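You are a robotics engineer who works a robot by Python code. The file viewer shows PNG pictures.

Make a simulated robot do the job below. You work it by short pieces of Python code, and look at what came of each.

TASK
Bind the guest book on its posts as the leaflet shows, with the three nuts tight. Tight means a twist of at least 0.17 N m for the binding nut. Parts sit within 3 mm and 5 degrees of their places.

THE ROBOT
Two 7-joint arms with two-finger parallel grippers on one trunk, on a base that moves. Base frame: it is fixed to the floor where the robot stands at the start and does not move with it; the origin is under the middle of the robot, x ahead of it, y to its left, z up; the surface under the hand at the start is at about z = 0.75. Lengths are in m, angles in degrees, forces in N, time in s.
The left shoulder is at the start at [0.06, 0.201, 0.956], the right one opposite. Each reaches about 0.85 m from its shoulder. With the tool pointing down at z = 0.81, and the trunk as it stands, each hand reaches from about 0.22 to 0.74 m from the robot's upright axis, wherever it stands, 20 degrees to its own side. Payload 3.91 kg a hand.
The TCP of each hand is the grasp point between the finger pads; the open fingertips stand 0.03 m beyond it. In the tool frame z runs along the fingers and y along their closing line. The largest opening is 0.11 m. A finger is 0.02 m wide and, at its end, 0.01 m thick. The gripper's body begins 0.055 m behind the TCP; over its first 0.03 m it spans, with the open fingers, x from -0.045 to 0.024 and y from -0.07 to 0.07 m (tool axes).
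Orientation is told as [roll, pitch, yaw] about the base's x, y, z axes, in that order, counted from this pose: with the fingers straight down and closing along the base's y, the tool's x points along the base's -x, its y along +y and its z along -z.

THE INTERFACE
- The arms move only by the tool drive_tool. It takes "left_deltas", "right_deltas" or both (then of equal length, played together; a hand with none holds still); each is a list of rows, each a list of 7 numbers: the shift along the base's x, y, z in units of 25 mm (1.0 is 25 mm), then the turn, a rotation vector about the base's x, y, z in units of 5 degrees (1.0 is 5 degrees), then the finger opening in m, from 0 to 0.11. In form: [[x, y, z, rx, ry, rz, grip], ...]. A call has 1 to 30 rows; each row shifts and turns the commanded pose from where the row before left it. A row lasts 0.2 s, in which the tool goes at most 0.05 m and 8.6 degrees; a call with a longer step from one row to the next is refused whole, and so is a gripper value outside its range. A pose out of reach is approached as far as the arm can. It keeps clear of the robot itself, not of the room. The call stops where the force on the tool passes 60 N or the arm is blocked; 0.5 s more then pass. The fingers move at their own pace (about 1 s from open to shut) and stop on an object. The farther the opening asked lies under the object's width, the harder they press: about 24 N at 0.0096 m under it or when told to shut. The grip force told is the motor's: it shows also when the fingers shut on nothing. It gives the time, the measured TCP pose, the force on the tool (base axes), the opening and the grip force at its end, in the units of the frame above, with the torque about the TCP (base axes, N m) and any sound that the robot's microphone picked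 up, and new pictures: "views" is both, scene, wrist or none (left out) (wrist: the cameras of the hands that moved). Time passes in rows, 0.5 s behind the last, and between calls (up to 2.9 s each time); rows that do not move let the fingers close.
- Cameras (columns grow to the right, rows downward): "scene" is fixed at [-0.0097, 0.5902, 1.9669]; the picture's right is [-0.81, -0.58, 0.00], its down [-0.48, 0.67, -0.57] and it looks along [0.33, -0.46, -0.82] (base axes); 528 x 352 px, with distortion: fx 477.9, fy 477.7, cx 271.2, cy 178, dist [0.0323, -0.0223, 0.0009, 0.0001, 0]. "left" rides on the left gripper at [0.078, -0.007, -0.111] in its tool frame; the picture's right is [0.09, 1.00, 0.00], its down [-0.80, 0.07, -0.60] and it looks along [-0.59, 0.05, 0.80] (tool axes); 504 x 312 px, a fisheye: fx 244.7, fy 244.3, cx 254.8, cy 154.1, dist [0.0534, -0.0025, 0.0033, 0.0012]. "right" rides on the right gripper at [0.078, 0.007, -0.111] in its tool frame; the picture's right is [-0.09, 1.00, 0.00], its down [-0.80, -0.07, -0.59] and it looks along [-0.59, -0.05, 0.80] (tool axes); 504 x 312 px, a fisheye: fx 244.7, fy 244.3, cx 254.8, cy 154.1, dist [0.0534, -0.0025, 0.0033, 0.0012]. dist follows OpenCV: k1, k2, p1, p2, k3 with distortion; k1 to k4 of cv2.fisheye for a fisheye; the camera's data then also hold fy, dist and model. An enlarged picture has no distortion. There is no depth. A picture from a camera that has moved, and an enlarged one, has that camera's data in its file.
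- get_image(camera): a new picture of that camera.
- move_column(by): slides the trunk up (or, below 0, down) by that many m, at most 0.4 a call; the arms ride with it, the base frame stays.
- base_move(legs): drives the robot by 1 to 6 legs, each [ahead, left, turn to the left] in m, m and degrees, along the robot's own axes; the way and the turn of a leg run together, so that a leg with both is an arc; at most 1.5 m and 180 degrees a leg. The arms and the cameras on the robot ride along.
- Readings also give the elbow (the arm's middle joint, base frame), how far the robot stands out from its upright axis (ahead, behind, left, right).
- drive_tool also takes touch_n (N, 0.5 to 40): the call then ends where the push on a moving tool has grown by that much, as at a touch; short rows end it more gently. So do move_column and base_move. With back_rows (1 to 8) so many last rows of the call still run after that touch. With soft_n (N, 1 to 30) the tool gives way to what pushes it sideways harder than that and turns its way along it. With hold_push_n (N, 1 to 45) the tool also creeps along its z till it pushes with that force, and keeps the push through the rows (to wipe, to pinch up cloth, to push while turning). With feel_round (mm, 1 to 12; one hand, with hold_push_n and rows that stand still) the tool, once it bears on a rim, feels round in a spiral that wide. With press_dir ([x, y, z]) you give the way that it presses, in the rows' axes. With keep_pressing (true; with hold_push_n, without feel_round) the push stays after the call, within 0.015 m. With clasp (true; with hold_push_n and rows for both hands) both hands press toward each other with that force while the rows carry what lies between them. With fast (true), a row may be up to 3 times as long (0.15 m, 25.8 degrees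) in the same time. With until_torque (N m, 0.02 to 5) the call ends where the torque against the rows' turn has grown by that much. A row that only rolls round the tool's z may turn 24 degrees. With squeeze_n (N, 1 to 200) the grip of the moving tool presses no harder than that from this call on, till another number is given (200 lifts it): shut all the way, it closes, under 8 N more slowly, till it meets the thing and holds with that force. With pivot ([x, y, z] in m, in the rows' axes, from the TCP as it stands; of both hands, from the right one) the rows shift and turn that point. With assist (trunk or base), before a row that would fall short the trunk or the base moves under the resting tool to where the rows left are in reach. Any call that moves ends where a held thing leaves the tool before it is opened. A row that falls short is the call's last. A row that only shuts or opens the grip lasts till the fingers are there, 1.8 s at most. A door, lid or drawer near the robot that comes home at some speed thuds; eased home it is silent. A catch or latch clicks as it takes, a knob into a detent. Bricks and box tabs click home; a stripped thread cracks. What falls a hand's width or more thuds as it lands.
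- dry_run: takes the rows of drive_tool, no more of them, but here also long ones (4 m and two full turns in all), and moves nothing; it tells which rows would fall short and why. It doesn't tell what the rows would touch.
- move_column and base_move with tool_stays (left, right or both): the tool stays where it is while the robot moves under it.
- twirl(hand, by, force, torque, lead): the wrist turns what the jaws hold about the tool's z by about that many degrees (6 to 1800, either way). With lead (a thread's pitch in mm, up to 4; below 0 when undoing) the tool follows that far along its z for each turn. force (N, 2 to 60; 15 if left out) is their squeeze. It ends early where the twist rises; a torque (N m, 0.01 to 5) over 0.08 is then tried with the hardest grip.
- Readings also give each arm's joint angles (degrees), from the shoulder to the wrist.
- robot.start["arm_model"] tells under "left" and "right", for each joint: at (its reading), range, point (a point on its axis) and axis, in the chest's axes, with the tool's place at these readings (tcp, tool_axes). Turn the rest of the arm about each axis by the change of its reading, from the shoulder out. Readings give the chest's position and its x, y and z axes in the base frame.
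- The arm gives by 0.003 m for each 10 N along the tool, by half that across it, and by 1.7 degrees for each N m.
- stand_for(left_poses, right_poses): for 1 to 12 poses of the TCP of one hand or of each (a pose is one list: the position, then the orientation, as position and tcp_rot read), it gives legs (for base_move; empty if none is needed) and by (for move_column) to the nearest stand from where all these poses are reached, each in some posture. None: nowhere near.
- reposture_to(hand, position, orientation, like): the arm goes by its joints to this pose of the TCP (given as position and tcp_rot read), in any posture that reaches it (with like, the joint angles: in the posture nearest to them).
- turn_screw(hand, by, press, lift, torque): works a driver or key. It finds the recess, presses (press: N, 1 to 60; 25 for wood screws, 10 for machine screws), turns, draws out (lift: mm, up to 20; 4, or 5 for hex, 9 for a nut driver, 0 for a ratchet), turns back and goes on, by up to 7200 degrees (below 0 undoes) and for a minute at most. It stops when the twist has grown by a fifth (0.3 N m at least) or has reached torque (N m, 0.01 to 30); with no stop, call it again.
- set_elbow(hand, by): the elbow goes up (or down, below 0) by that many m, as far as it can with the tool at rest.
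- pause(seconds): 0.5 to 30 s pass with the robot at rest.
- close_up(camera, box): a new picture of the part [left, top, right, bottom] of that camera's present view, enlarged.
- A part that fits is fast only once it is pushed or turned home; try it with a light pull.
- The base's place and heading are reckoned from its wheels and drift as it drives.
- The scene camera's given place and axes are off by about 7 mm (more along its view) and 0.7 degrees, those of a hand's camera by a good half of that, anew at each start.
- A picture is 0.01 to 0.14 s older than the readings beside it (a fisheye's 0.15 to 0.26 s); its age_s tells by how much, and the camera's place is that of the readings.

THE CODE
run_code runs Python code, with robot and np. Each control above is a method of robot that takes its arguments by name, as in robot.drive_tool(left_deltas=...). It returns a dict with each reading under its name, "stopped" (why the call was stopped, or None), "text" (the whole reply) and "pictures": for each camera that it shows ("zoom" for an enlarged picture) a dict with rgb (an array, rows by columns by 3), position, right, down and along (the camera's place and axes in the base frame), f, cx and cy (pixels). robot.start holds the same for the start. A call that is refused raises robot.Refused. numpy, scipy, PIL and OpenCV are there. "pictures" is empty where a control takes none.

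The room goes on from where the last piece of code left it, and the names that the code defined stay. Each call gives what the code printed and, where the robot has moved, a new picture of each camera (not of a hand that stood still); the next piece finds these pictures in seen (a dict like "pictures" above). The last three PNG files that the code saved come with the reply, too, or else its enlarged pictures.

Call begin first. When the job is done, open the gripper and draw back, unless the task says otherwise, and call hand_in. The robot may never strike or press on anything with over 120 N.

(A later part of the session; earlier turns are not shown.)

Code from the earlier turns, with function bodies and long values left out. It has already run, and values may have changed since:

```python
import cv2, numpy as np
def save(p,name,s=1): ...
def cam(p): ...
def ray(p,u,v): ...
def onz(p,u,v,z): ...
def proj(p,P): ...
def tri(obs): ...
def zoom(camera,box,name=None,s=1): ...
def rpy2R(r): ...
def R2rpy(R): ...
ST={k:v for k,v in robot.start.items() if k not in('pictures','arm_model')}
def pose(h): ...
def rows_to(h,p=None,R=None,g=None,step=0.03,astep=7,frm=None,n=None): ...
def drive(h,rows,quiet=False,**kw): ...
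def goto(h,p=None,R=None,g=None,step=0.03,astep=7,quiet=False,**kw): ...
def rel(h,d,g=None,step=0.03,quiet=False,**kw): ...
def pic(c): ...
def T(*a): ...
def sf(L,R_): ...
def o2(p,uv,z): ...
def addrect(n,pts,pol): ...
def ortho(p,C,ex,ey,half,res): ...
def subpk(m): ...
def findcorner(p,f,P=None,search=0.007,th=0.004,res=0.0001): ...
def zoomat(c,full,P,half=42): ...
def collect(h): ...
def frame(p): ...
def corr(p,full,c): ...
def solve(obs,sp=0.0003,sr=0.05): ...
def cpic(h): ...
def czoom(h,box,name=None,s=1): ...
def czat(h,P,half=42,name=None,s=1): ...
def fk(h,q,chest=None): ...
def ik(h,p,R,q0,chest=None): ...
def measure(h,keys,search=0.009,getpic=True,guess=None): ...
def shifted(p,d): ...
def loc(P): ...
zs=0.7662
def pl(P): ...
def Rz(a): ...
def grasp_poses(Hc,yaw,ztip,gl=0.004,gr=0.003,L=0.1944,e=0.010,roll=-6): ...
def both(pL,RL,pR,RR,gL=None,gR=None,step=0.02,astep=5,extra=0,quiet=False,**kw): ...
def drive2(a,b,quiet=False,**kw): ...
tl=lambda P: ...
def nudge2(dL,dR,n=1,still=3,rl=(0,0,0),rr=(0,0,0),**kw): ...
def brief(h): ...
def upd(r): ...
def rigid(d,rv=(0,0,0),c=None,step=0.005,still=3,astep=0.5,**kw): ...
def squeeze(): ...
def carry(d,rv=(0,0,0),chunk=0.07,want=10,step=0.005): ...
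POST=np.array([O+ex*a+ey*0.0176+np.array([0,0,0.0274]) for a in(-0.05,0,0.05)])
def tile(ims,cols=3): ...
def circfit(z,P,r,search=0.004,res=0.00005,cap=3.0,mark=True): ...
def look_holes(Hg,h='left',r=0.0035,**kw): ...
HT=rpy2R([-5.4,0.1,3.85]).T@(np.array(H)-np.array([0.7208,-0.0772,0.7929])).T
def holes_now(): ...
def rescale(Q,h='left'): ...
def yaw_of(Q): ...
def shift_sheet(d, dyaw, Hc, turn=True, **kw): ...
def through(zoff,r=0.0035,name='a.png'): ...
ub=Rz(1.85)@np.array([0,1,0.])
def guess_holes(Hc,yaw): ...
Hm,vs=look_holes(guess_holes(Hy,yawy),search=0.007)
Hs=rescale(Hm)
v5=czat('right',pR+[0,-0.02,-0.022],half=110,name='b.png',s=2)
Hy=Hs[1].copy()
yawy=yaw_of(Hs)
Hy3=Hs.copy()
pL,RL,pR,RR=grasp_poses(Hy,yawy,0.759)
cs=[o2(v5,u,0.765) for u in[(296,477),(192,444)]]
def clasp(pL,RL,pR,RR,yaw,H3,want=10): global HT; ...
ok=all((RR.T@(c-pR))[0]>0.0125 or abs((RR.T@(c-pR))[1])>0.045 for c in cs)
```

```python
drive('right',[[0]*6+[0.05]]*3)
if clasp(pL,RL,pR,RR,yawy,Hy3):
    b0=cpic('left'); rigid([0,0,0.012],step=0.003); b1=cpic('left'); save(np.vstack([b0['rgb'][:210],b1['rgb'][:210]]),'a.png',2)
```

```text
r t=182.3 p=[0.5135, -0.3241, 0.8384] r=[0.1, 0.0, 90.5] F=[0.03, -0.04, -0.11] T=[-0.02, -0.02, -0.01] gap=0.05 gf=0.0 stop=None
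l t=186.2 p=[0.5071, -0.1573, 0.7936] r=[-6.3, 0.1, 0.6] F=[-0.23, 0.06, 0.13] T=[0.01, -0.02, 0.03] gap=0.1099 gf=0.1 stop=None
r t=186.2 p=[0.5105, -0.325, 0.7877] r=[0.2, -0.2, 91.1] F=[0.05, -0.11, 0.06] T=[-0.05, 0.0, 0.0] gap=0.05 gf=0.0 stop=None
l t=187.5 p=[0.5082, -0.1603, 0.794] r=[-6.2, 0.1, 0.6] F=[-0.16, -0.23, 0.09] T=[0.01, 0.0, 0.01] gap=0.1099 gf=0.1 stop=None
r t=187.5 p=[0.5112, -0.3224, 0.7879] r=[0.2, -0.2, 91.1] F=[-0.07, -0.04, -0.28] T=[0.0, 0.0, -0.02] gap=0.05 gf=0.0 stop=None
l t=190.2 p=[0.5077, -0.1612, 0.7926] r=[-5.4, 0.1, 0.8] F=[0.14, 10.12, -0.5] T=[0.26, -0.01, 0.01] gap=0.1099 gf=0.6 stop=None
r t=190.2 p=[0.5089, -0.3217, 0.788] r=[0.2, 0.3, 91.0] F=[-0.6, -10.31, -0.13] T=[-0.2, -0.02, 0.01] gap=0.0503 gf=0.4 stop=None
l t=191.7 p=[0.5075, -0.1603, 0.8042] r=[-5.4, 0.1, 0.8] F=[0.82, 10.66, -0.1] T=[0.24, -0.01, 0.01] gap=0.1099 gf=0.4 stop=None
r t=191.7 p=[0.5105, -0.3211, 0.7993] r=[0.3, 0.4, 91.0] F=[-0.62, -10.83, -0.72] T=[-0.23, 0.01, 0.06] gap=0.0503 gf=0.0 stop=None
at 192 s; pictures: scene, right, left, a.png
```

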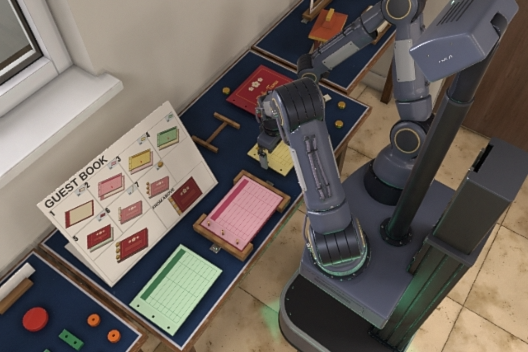

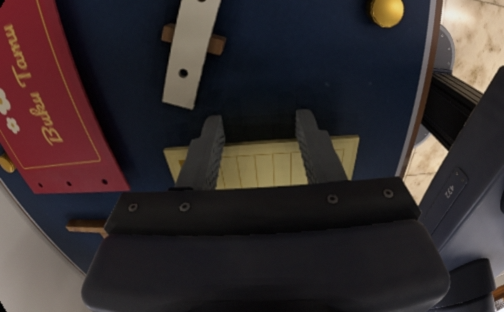

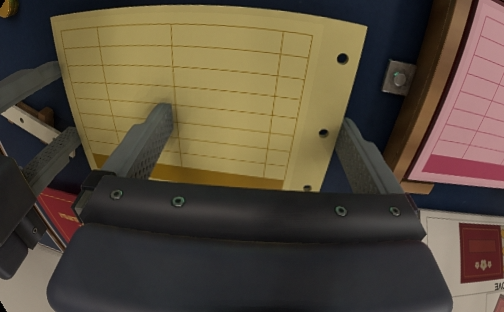

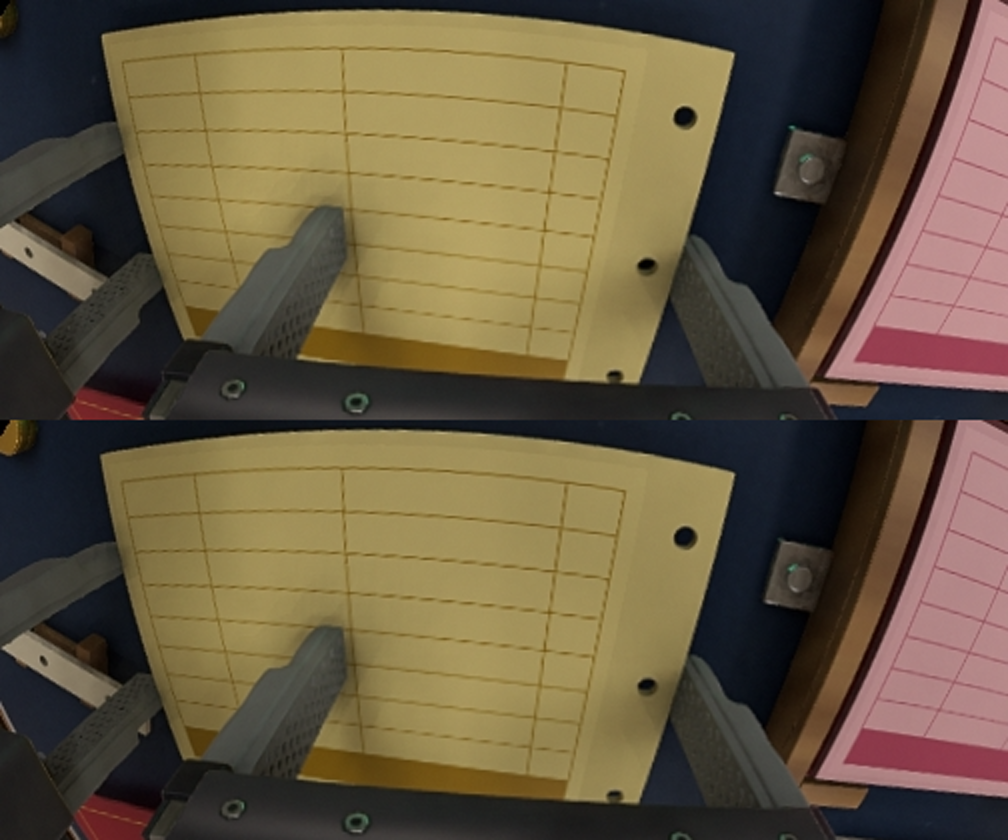

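```python
def compare(r=0.0035,name='a.png',ps=0.005):
    cpic('left')
    Hm,vs=look_holes(holes_now(),r=r); Pm,vp=look_holes(POST,r=0.0015,search=ps); save(tile(vs+vp),name)
    Hs=rescale(Hm);Ps=rescale(Pm); print('z',Hs[1,2],Ps[1,2],'yaw',yaw_of(Hs),yaw_of(Ps),'d',Ps.mean(0)-Hs.mean(0)); return Hs,Ps
carry([0,0,0.819-holes_now()[1,2]])
d=POST[1]-[0,0.030,0]-holes_now()[1]; d[2]=0
carry(d,rv=(0,0,1.85-yawy))
Hs,Ps=compare()
```

```text
[0.5091, -0.1613, 0.8465] [-0.12, 12.05, -0.59] [0.36, -12.12, -0.36] None
[0.4955, -0.0995, 0.8466] [0.78, 8.08, -0.57] [-0.57, -8.41, -0.07] None
[0.4811, -0.0386, 0.8465] [1.03, 10.56, -0.55] [-1.47, -10.19, -0.14] None
[0.4698, 0.0228, 0.8483] [1.24, 10.45, -0.69] [-1.24, -10.38, -0.79] None
[0.4576, 0.0826, 0.8473] [1.05, 12.76, -0.73] [-1.24, -12.2, -0.45] None
  [0.4061 0.1257 0.821 ] 0.98
  [0.4566 0.1274 0.821 ] 0.91
  [0.5067 0.1291 0.8211] 0.96
  [0.4098 0.154  0.7987] 0.75
  [0.4564 0.1581 0.7987] 0.66
  [0.5103 0.1571 0.7987] 1.0
z 0.821882416198091 0.799688613865515 yaw 1.950932781002587 1.7352155486215766 d [ 0.0023  0.0289 -0.0222]
at 210 s; pictures: scene, right, left, a.png
```

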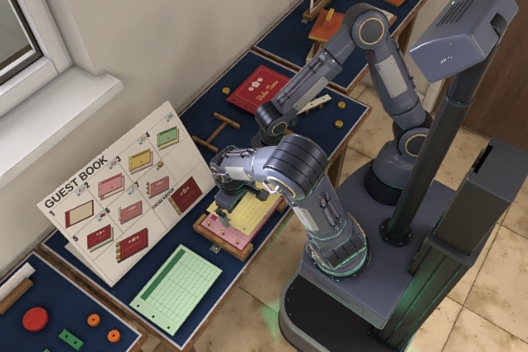

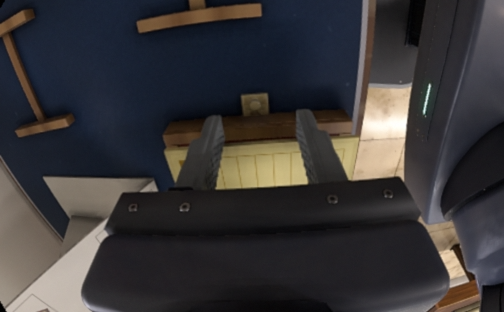

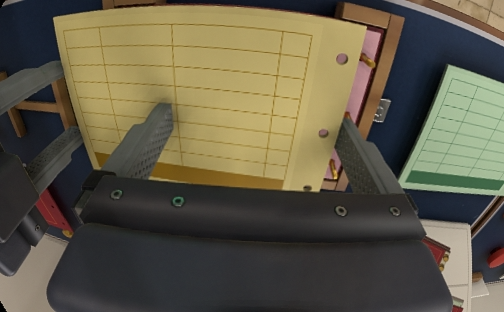

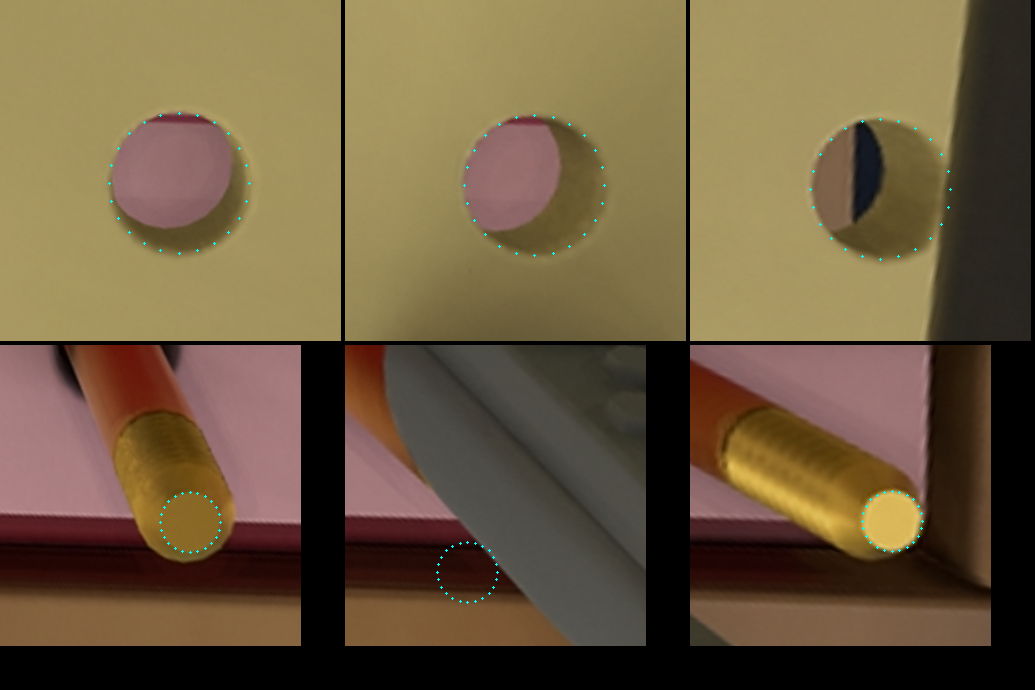

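```python
def over(Hs,Ps,th=0.004,gap=0.0012):
    d=(Ps[0]+Ps[2]-Hs[0]-Hs[2])/2; print(d)
    shift_sheet(np.array([d[0],d[1],0]),yaw_of(Ps)-yaw_of(Hs),Hs[1],turn=False,quiet=True)
    rigid([0,0,d[2]+th+gap],step=0.003,still=4)
over(Hs,Ps)
Hs,Pm=through(0.0052); print(yaw_of(Hs))
```

```text
[ 0.0036  0.028  -0.0222]
l t=214.9 p=[0.4601, 0.1122, 0.8312] r=[-5.7, 0.1, 1.9] F=[0.14, 7.84, -0.54] T=[0.24, -0.04, 0.02] gap=0.1099 gf=0.5 stop=None
r t=214.9 p=[0.4674, -0.0487, 0.8237] r=[0.1, 0.3, 92.2] F=[-0.16, -7.69, -0.29] T=[-0.15, 0.09, 0.11] gap=0.05 gf=0.7 stop=None
  [0.4098 0.153  0.8045] 0.99
  [0.4597 0.1545 0.8045] 0.97
  [0.5093 0.1562 0.8045] 0.98
  [0.41   0.1526 0.7987] 0.79
  [0.4606 0.1557 0.7987] 0.59
post-hole [[ 0.1 -0.6 -5.2]
 [ 0.6  1.  -5.2]] hole z [0.8039 0.8039 0.8039]
1.8373273273614188
at 215 s; pictures: scene, right, left, a.png
```

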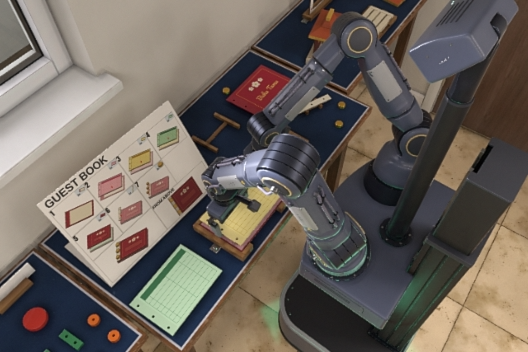

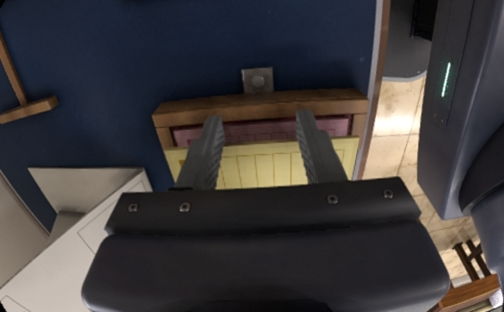

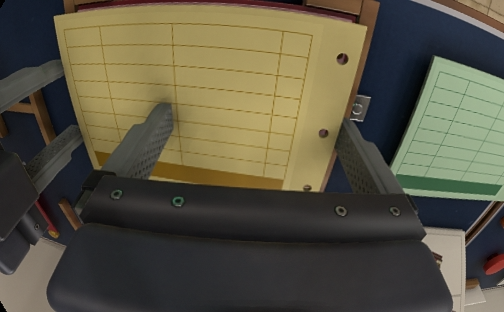

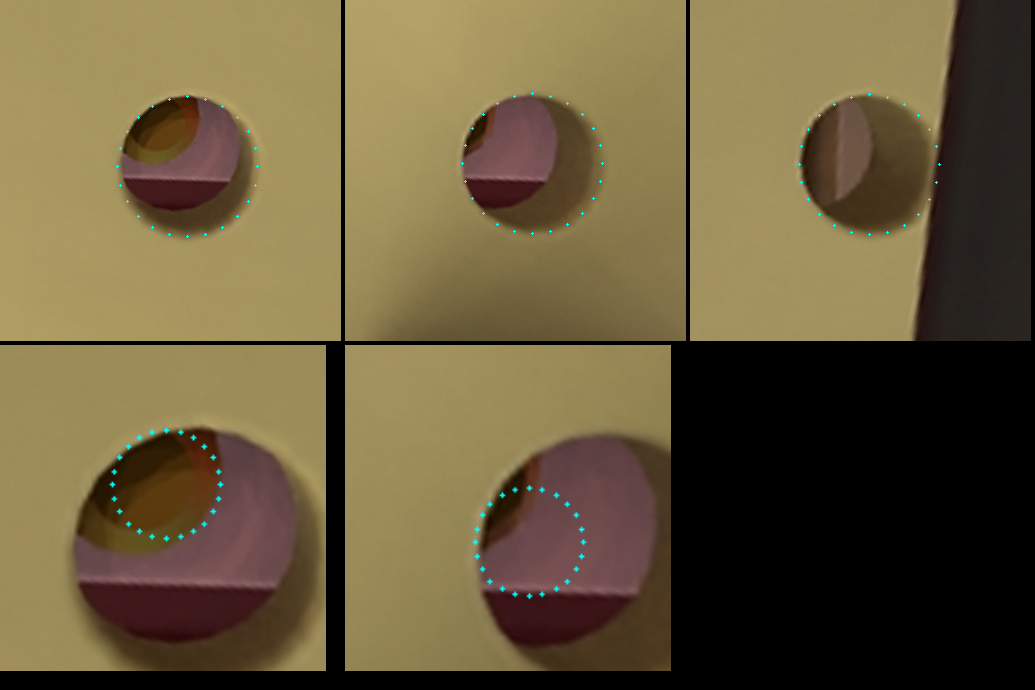

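```python
nudge2([-0.0006,-0.0007-0.0007,0],[-0.0006,-0.0007+0.0007,0],quiet=True)
r=rigid([0,0,-0.007],step=0.001,still=3,touch_n=2.5)
Hs,Pm=through(-0.0015)
```

```text
l t=218.0 p=[0.4586, 0.1124, 0.8235] r=[-5.7, 0.1, 1.9] F=[0.88, 7.89, -0.22] T=[0.22, 0.02, 0.02] gap=0.1099 gf=0.2 stop=None
r t=218.0 p=[0.4663, -0.0499, 0.816] r=[0.2, 0.5, 92.2] F=[-0.26, -8.41, -0.43] T=[-0.17, 0.07, 0.15] gap=0.05 gf=0.4 stop=None
  [0.4075 0.1532 0.7968] 0.99
  [0.4574 0.1549 0.7968] 0.98
  [0.5072 0.1568 0.7968] 0.98
  [0.4056 0.1544 0.798 ] -1
  [0.4586 0.1555 0.798 ] 0.95
post-hole [[-2.   1.1  1.5]
 [ 1.   0.5  1.5]] hole z [0.7965 0.7965 0.7965]
at 218 s; pictures: scene, right, left, a.png
```

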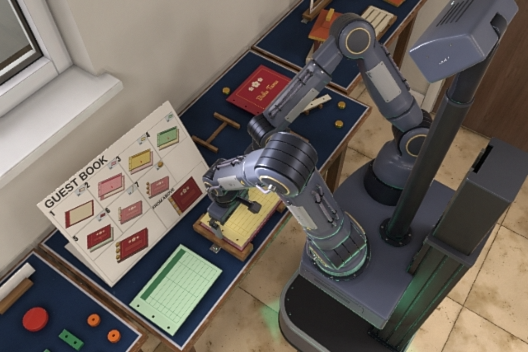

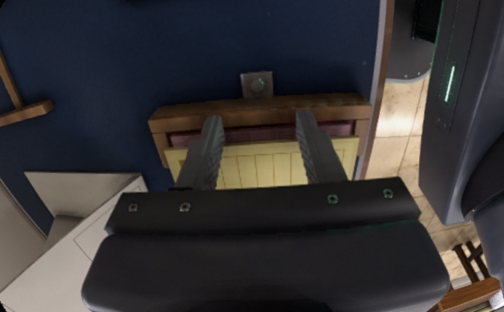

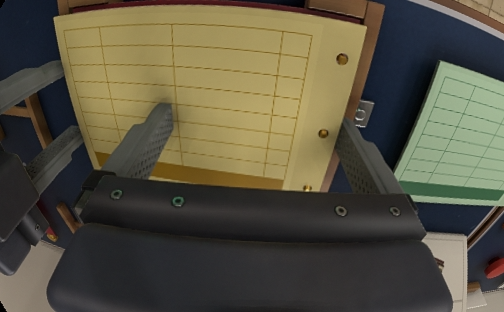

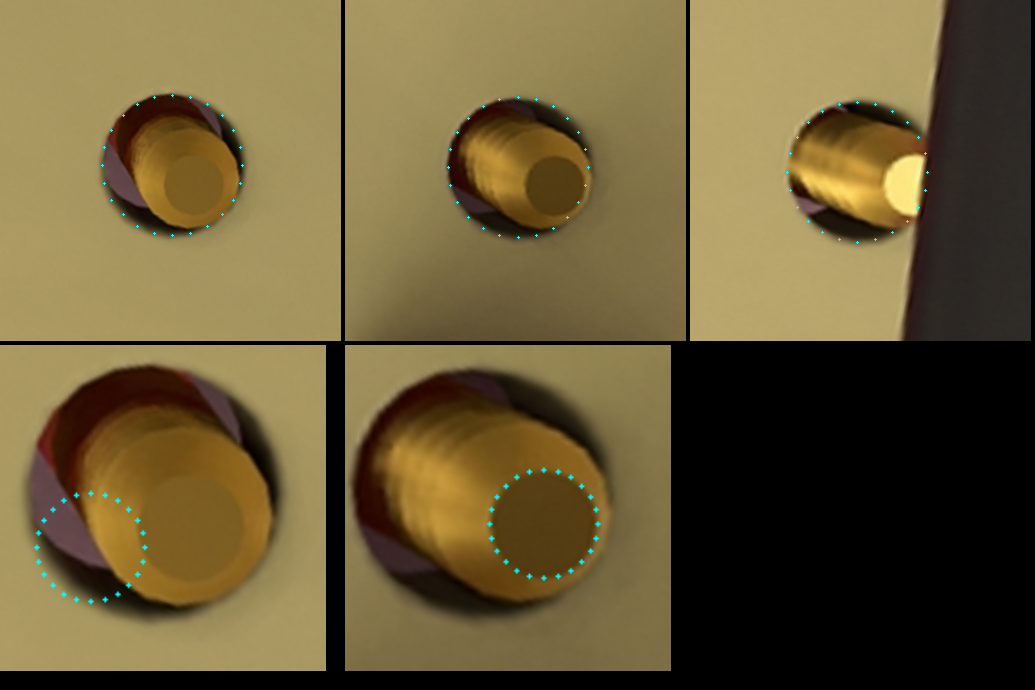

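```python
rigid([0.0006,0.0003,0],quiet=True)
r=rigid([0,0,-0.008],step=0.001,still=3,touch_n=2.5)
def release():
    r=nudge2(ub*0.004,-ub*0.004,n=6)
    r=nudge2(ub*0.005,-ub*0.005,n=12,still=4); print([l for l in r['text'].split('\n') if 'sound' in l or 'heard' in l])
    rigid([0,0,0.07],step=0.007)
release()
cpic('left'); v=czat('left',[0.458,0.06,0.775],half=125,name='a.png',s=2)
```

```text
l t=221.3 p=[0.46, 0.1126, 0.8156] r=[-5.6, 0.2, 2.0] F=[0.13, 7.76, -0.41] T=[0.18, -0.02, 0.02] gap=0.1099 gf=0.3 stop=None
r t=221.3 p=[0.4655, -0.0491, 0.8089] r=[0.2, 0.4, 92.2] F=[-0.4, -7.29, -0.32] T=[-0.16, -0.01, 0.15] gap=0.05 gf=0.7 stop=None
l t=223.8 p=[0.4597, 0.1127, 0.816] r=[-6.1, 0.3, 1.8] F=[0.1, 0.03, 0.01] T=[0.06, 0.0, 0.01] gap=0.1099 gf=0.1 stop=None
r t=223.8 p=[0.4665, -0.05, 0.8103] r=[0.0, -0.2, 91.9] F=[-0.06, -0.02, 0.17] T=[-0.05, 0.0, 0.0] gap=0.0499 gf=0.1 stop=None
l t=227.1 p=[0.4601, 0.1166, 0.8151] r=[-6.1, 0.3, 1.8] F=[0.24, -0.16, -0.24] T=[0.02, 0.01, -0.04] gap=0.1099 gf=0.1 stop=None
r t=227.1 p=[0.4663, -0.0577, 0.8117] r=[0.0, -0.2, 91.9] F=[0.14, -0.27, 0.04] T=[0.04, 0.0, 0.0] gap=0.0499 gf=0.0 stop=None
[]
l t=229.8 p=[0.4597, 0.1175, 0.8856] r=[-6.1, 0.3, 1.8] F=[-0.02, -0.19, 0.35] T=[0.01, -0.03, -0.01] gap=0.1099 gf=0.1 stop=None
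r t=229.8 p=[0.4663, -0.0551, 0.8805] r=[0.0, -0.2, 91.9] F=[-0.01, -0.06, 0.03] T=[-0.01, 0.02, 0.0] gap=0.0499 gf=0.1 stop=None
at 230 s; pictures: scene, right, left, a.png
```

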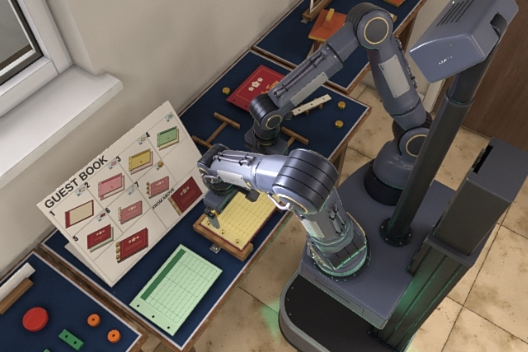

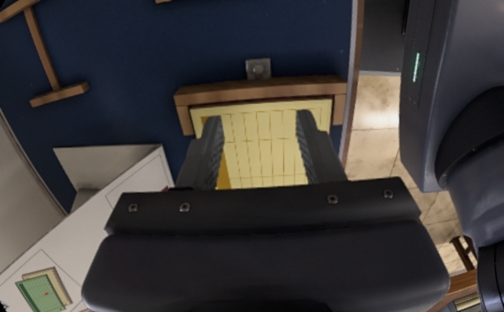

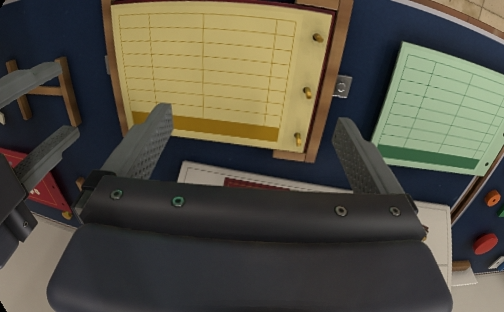

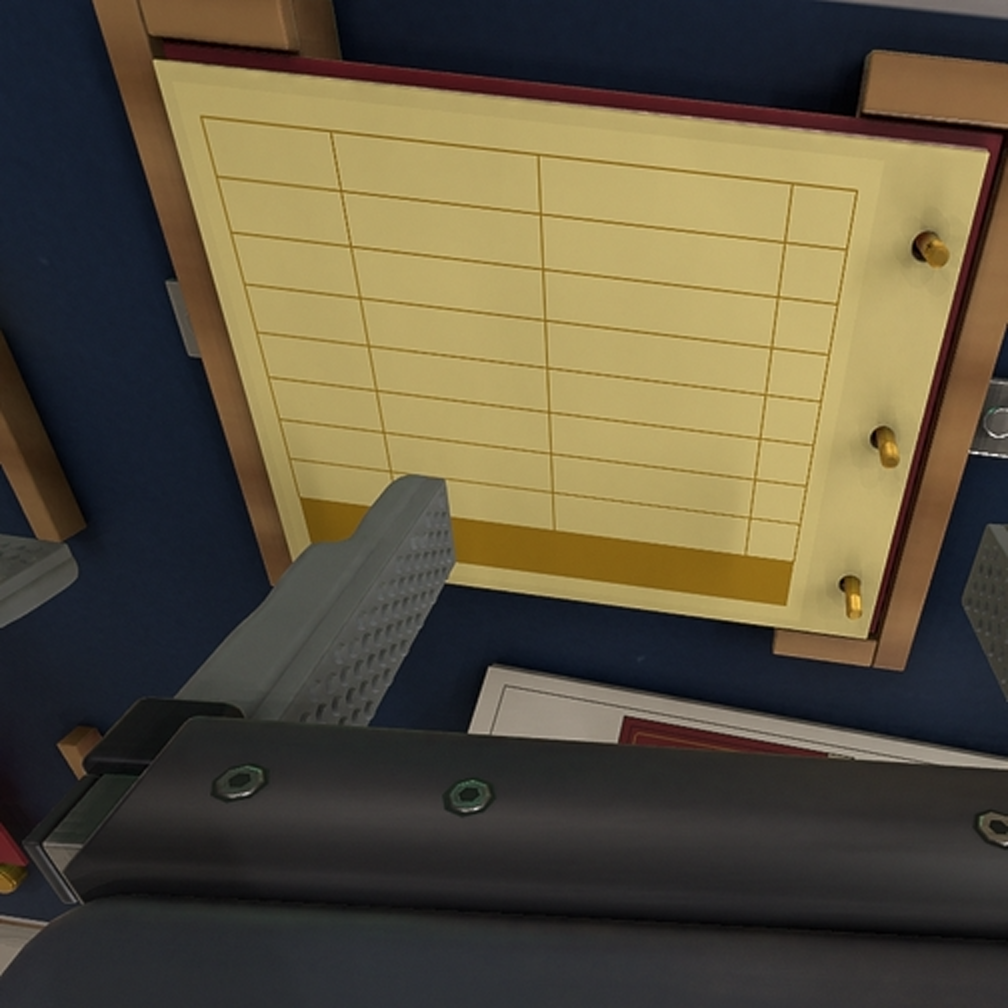

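```python
r=upd(robot.base_move(legs=[[-0.045,0,0],[0,0.28,0]])); print(brief('left'));print(brief('right'));print(ST['robot x, y, heading'])
Hg=np.array([0.457,0.438,zs]);yawg=3.0
pL,RL,pR,RR=grasp_poses(Hg,yawg,0.759)
both(pL+[0,0,0.05],RL,pR+[0,0,0.05],RR,gR=0.06,step=0.02)
upd(robot.pause(seconds=0.5))
cpic('left'); Hm,vs=look_holes(guess_holes(Hg,yawg),search=0.009); Hs=rescale(Hm); print(Hs,yaw_of(Hs)); save(tile(vs),'a.png')
cpic('right'); v5=czat('right',pR+[0,-0.02,-0.022],half=110,name='b.png',s=2)
```

```text
l t=232.1 p=[0.4194, 0.397, 0.8842] r=[-6.2, 0.2, 1.7] F=[0.4, -0.6, -0.6] T=[-0.05, 0.0, -0.02] gap=0.1099 gf=0.1 stop=None
r t=232.1 p=[0.4247, 0.2245, 0.8795] r=[0.1, -0.1, 91.8] F=[-0.2, 1.0, 0.5] T=[-0.02, 0.02, -0.04] gap=0.0499 gf=0.2 stop=None
[0.0589, 0.1497, -0.2]
l t=233.2 p=[0.4577, 0.4006, 0.8467] r=[-5.9, 0.2, 3.3] F=[-0.4, -0.9, 0.1] T=[-0.02, -0.01, 0.01] gap=0.1099 gf=0.1 stop=None
r t=233.2 p=[0.4677, 0.2284, 0.8386] r=[0.0, -0.5, 92.8] F=[-0.3, -0.6, -0.9] T=[-0.02, -0.02, 0.05] gap=0.0598 gf=0.1 stop=None
  [0.405  0.4305 0.7662] 1.0
  [0.4551 0.4331 0.7662] 0.99
  [0.5051 0.4357 0.7662] 0.98
[[0.405  0.4304 0.7666]
 [0.4549 0.4331 0.7666]
 [0.5049 0.4356 0.7666]] 3.000113991284793
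at 234 s; pictures: scene, right, left, a.png, b.png
```

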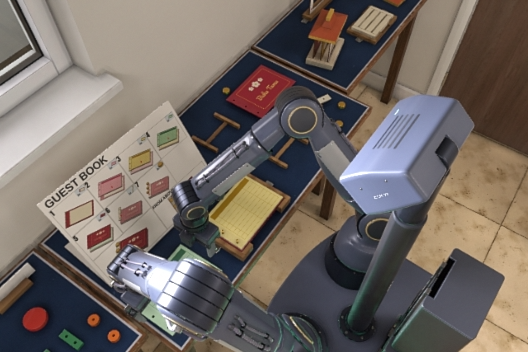

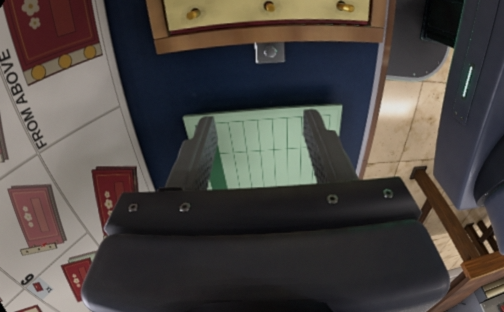

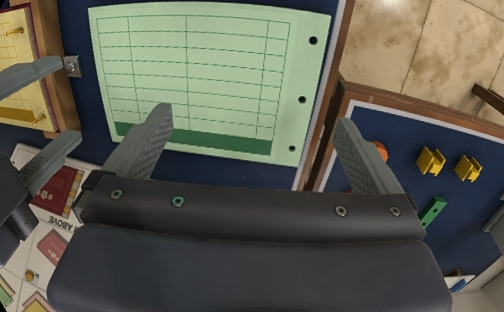

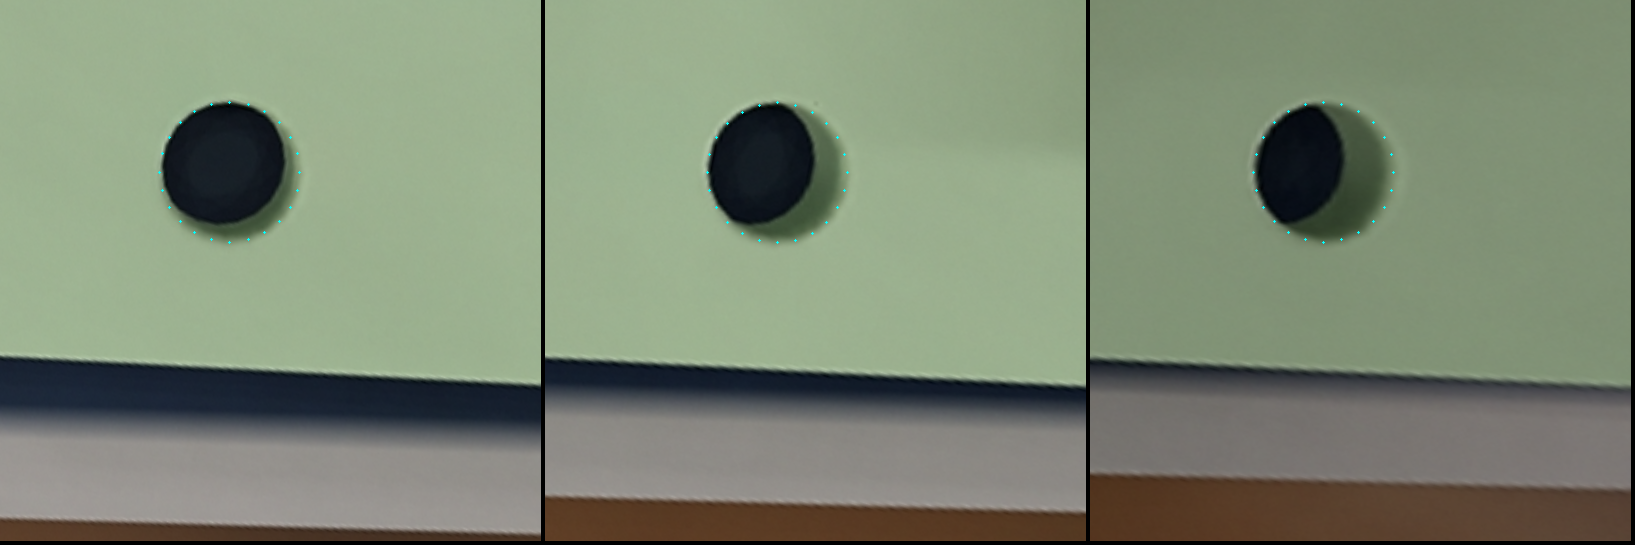

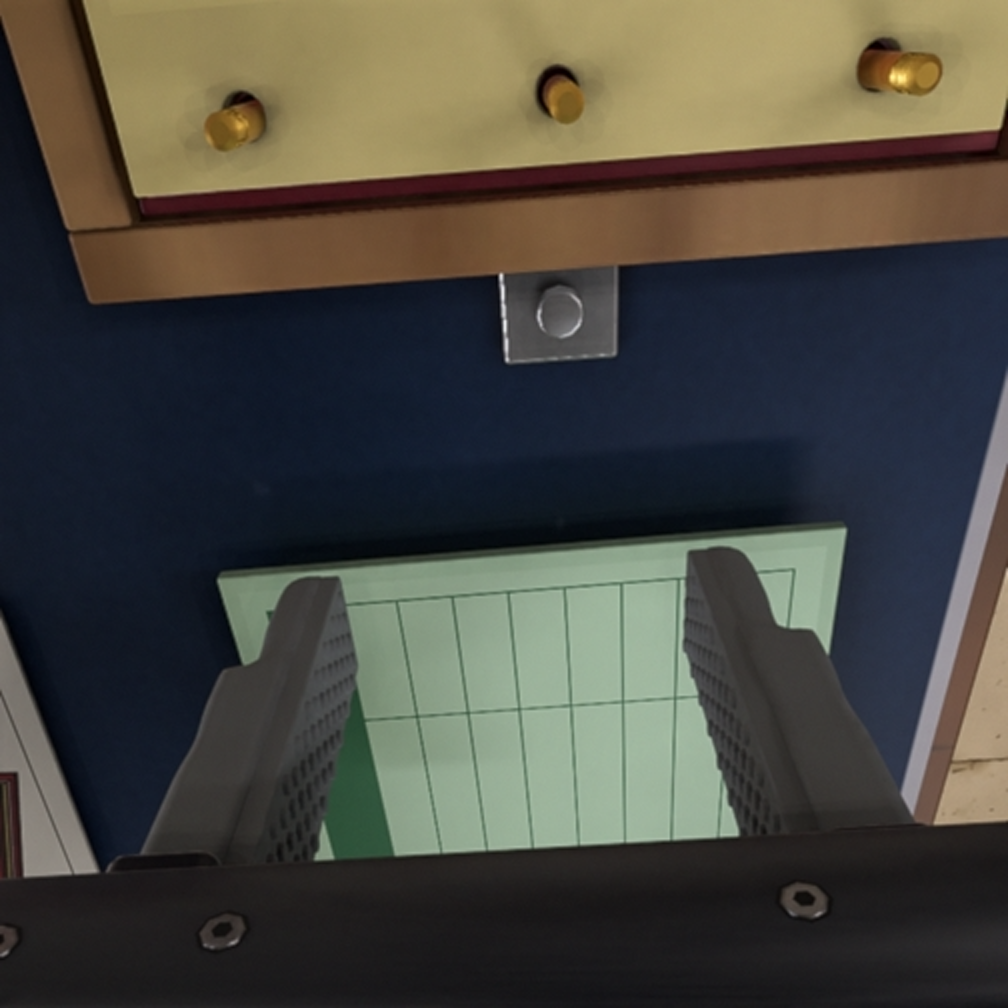

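```python
Pn=np.array([o2(v5,u,0.7987) for u in[(923,72),(567,103),(221,133)]]); print(Pn,Pn-POST)
POST0=POST.copy(); POST=POST+(Pn-POST).mean(0)
Hg=Hs[1].copy();yawg=yaw_of(Hs); Hg3=Hs.copy(); Hg3[:,2]=zs
pL,RL,pR,RR=grasp_poses(Hg,yawg,0.7595)
print('edge',[np.round(RR.T@(o2(v5,u,zs)-pR)*1000,1) for u in[(218,578),(845,529)]])
if clasp(pL,RL,pR,RR,yawg,Hg3):
    b0=cpic('left'); rigid([0,0,0.012],step=0.003); b1=cpic('left'); save(np.vstack([b0['rgb'][:210],b1['rgb'][:210]]),'a.png',2)
```

```text
[[0.4073 0.1522 0.7987]
 [0.4566 0.154  0.7987]
 [0.5063 0.1557 0.7987]] [[-0.0005 -0.0005 -0.    ]
 [-0.0011 -0.0003 -0.    ]
 [-0.0015 -0.0001 -0.    ]]
edge [array([-14. , -69. ,  23.3]), array([-14.2,  72.2,  23.3])]
l t=237.6 p=[0.4565, 0.3957, 0.7948] r=[-6.2, -0.1, 2.7] F=[0.08, 0.15, 0.0] T=[-0.01, 0.01, 0.02] gap=0.1099 gf=0.0 stop=None
r t=237.6 p=[0.463, 0.2267, 0.7905] r=[-0.5, -0.2, 92.8] F=[0.03, -0.02, -0.03] T=[0.01, 0.0, 0.0] gap=0.0598 gf=0.0 stop=None
l t=238.9 p=[0.4556, 0.391, 0.7939] r=[-6.2, -0.1, 2.7] F=[-0.04, 0.05, -0.11] T=[0.04, 0.0, -0.01] gap=0.1099 gf=0.0 stop=None
r t=238.9 p=[0.4625, 0.2272, 0.7913] r=[-0.5, -0.1, 92.8] F=[0.13, -0.32, -0.1] T=[-0.03, 0.01, 0.04] gap=0.0598 gf=0.0 stop=None
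l t=241.7 p=[0.4577, 0.3899, 0.7935] r=[-5.6, -0.2, 2.8] F=[0.22, 10.1, 0.38] T=[0.35, -0.06, -0.03] gap=0.1099 gf=0.3 stop=None
r t=241.7 p=[0.4632, 0.2291, 0.7909] r=[-0.4, 0.5, 93.0] F=[-1.08, -9.92, 3.38] T=[-0.19, 0.09, 0.13] gap=0.0602 gf=0.2 stop=None
l t=243.1 p=[0.4578, 0.3902, 0.806] r=[-5.6, -0.1, 2.8] F=[-0.16, 12.04, -0.35] T=[0.34, 0.0, 0.03] gap=0.1099 gf=0.2 stop=None
r t=243.1 p=[0.4638, 0.2301, 0.8012] r=[-0.3, 0.9, 93.0] F=[0.07, -11.87, -0.47] T=[-0.27, 0.0, 0.07] gap=0.0602 gf=0.7 stop=None
at 243 s; pictures: scene, right, left, a.png
```

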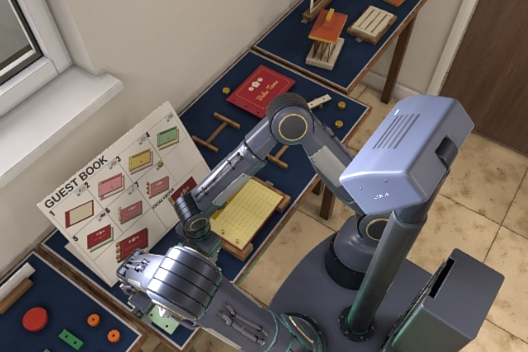

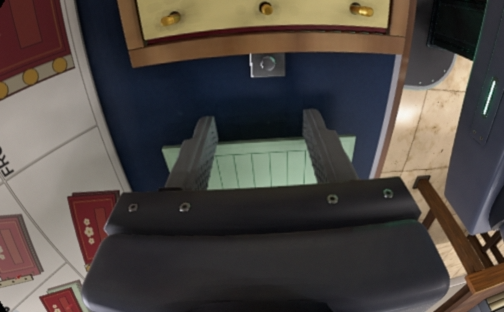

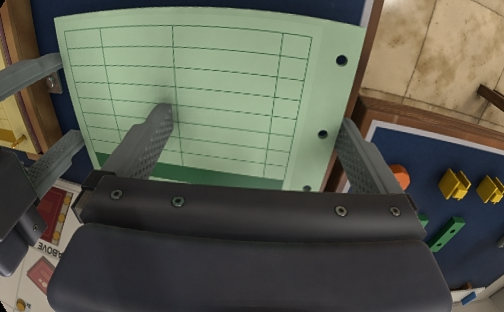

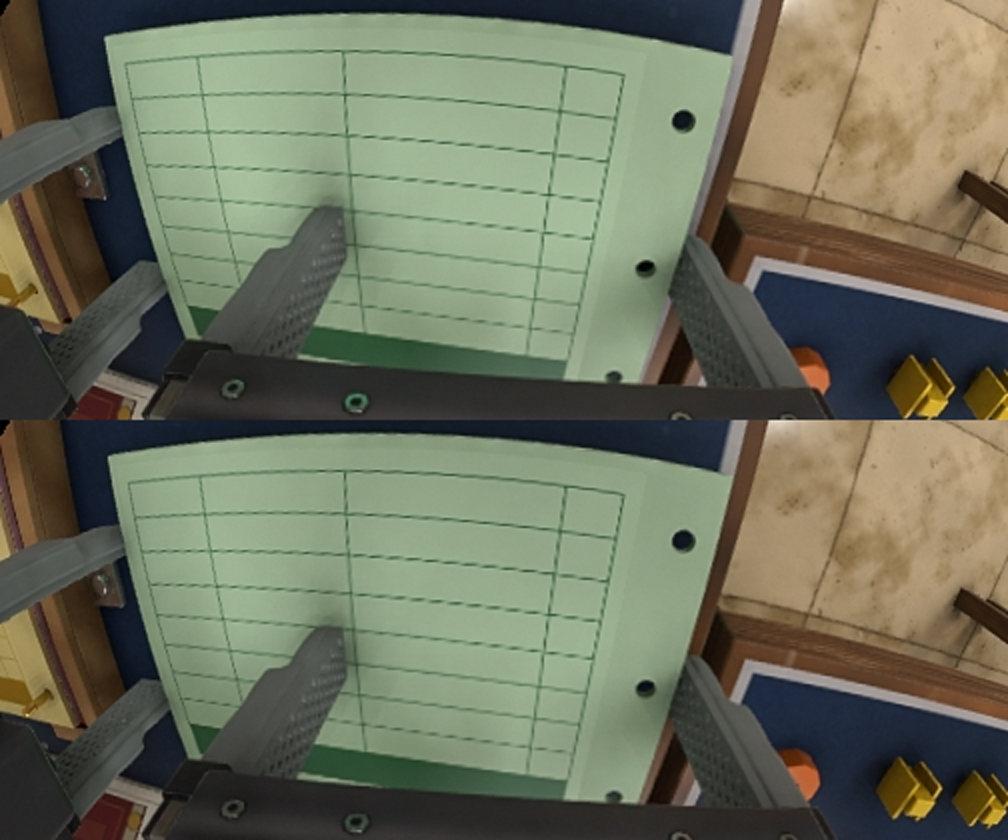

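```python
carry([0,0,0.822-holes_now()[1,2]])
d=POST[1]-[0,0.034,0]-holes_now()[1]; d[2]=0
carry(d,rv=(0,0,1.85-yawg))
Hs,Ps=compare()
print(brief('left'));print(brief('right'))
```

```text
[0.4563, 0.3899, 0.8497] [0.88, 12.44, -0.37] [-1.05, -12.64, -0.54] None
[0.4581, 0.3274, 0.8501] [-0.73, 6.99, -0.38] [0.34, -6.92, -0.37] None
[0.4608, 0.266, 0.8491] [-0.9, 11.41, -0.42] [0.53, -11.41, -0.51] None
[0.4607, 0.2036, 0.8479] [-0.74, 11.84, -0.35] [0.55, -11.87, -0.21] None
[0.463, 0.1409, 0.8489] [-0.85, 9.75, -0.31] [1.14, -9.92, -0.22] None
[0.4618, 0.0784, 0.848] [-0.84, 9.4, -0.35] [0.72, -9.53, -0.32] None
  [0.4115 0.1207 0.8211] 0.97
  [0.4622 0.1218 0.8208] 0.9
  [0.5129 0.1231 0.8204] 0.91
  [0.4086 0.1514 0.7987] 0.88
  [0.454  0.1499 0.7987] 0.78
  [0.5087 0.1547 0.7987] 1.0
z 0.822771233050025 0.7988885840327715 yaw 1.3859053878407082 1.8966288131478368 d [-0.004   0.0306 -0.0239]
l t=264.9 p=[0.4618, 0.0784, 0.848] r=[-5.5, 0.2, 1.7] F=[-0.84, 9.4, -0.35] T=[0.25, 0.05, -0.03] gap=0.1099 gf=0.2 stop=None
r t=264.9 p=[0.4637, -0.0815, 0.846] r=[-0.3, 0.5, 91.4] F=[0.72, -9.53, -0.32] T=[-0.27, -0.05, -0.07] gap=0.0603 gf=0.8 stop=None
at 265 s; pictures: scene, right, left, a.png
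```

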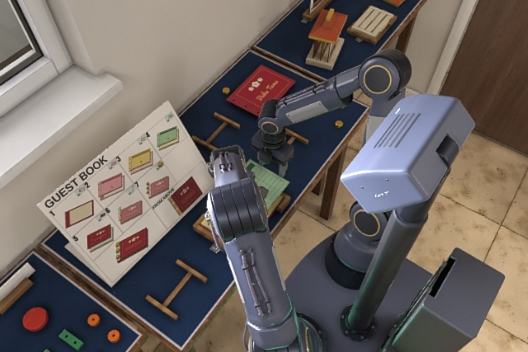

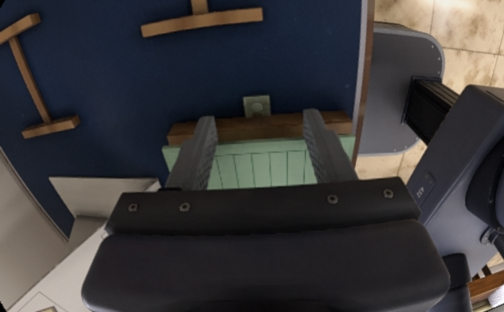

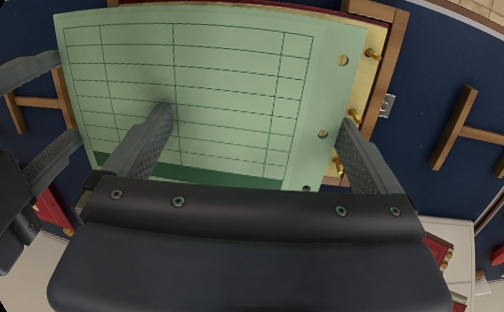

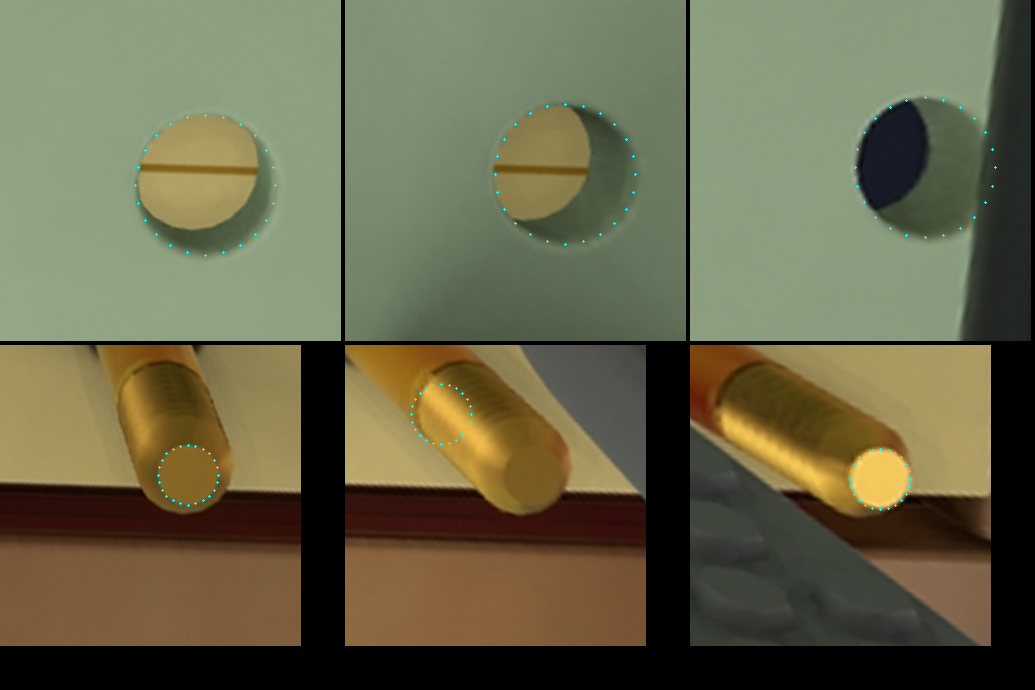

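```python
over(Hs,Ps,gap=0.0018)
Hs,Pm=through(0.0055); print(yaw_of(Hs))
```

```text
[-0.0025  0.0316 -0.0239]
l t=269.7 p=[0.4608, 0.1093, 0.8302] r=[-5.6, 0.0, 1.7] F=[-0.13, 9.22, -0.55] T=[0.22, 0.01, 0.01] gap=0.1099 gf=0.2 stop=None
r t=269.7 p=[0.4629, -0.052, 0.8275] r=[-0.2, 0.5, 91.6] F=[-0.21, -8.93, -0.08] T=[-0.26, 0.0, 0.03] gap=0.0603 gf=1.7 stop=None
  [0.4102 0.152  0.8031] 0.99
  [0.4604 0.1532 0.8029] 0.96
  [0.5105 0.1545 0.8027] 0.86
  [0.4097 0.1519 0.798 ] 0.77
  [0.4616 0.1529 0.7979] 0.59
post-hole [[-0.3 -0.1 -5.5]
 [ 1.5 -0.2 -5.5]] hole z [0.8035 0.8034 0.8032]
1.4293814981602275
at 270 s; pictures: scene, right, left, a.png
```

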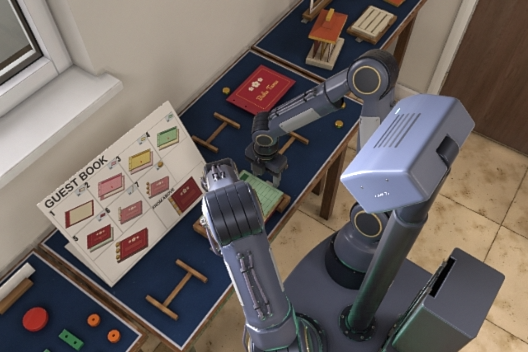

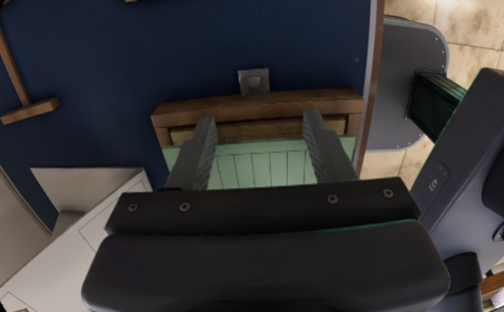

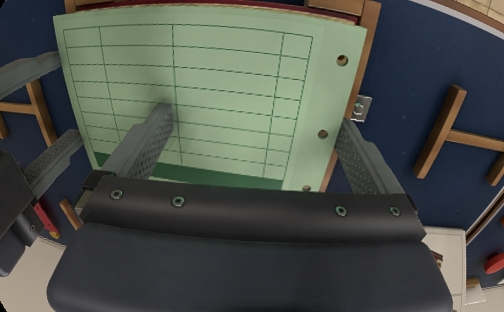

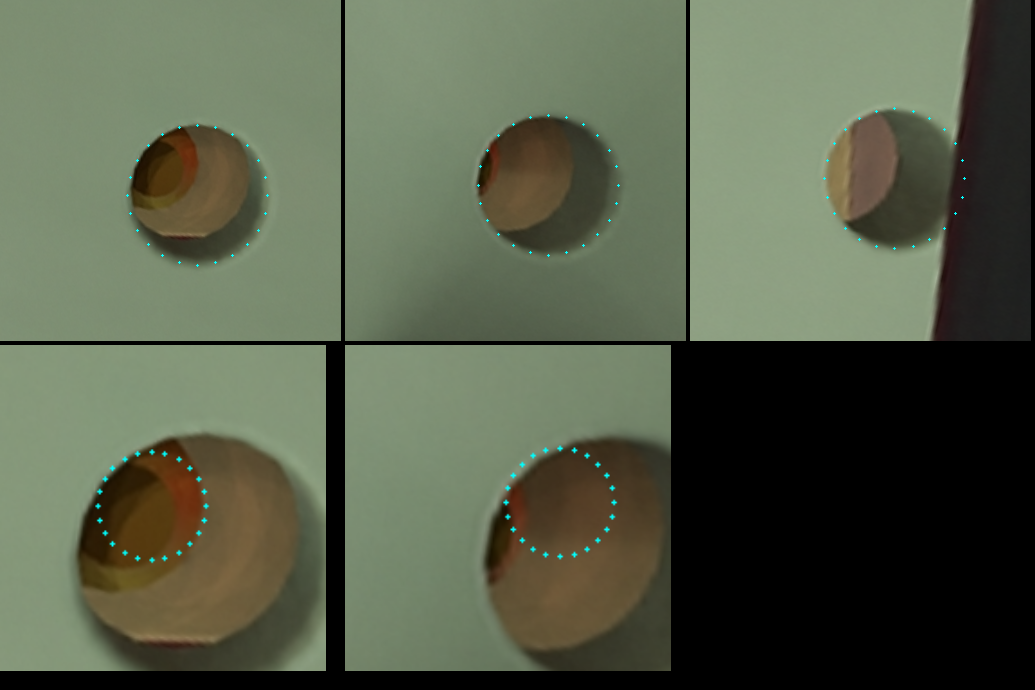

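```python
shift_sheet(np.array([-0.0012,0.0002,0]),0.3,Hs[1],turn=False,quiet=True)
r=rigid([0,0,-0.007],step=0.001,still=3,touch_n=2.5)
Hs,Pm=through(-0.0018)
```

```text
l t=273.0 p=[0.4591, 0.1095, 0.8239] r=[-5.6, 0.0, 1.7] F=[-0.04, 9.15, -0.61] T=[0.22, 0.0, -0.04] gap=0.1099 gf=0.4 stop=None
r t=273.0 p=[0.4618, -0.0511, 0.8203] r=[-0.1, 0.5, 91.8] F=[0.06, -8.85, -0.28] T=[-0.2, -0.01, 0.03] gap=0.0603 gf=1.0 stop=None
  [0.4079 0.1518 0.7968] 1.0
  [0.4578 0.1532 0.7966] 1.0
  [0.5074 0.1545 0.7964] 0.9
  [0.406  0.1534 0.798 ] -1
  [0.4583 0.1529 0.7978] 0.91
post-hole [[-2.   1.4  1.8]
 [ 0.2 -0.4  1.8]] hole z [0.7962 0.796  0.7958]
at 273 s; pictures: scene, right, left, a.png
```

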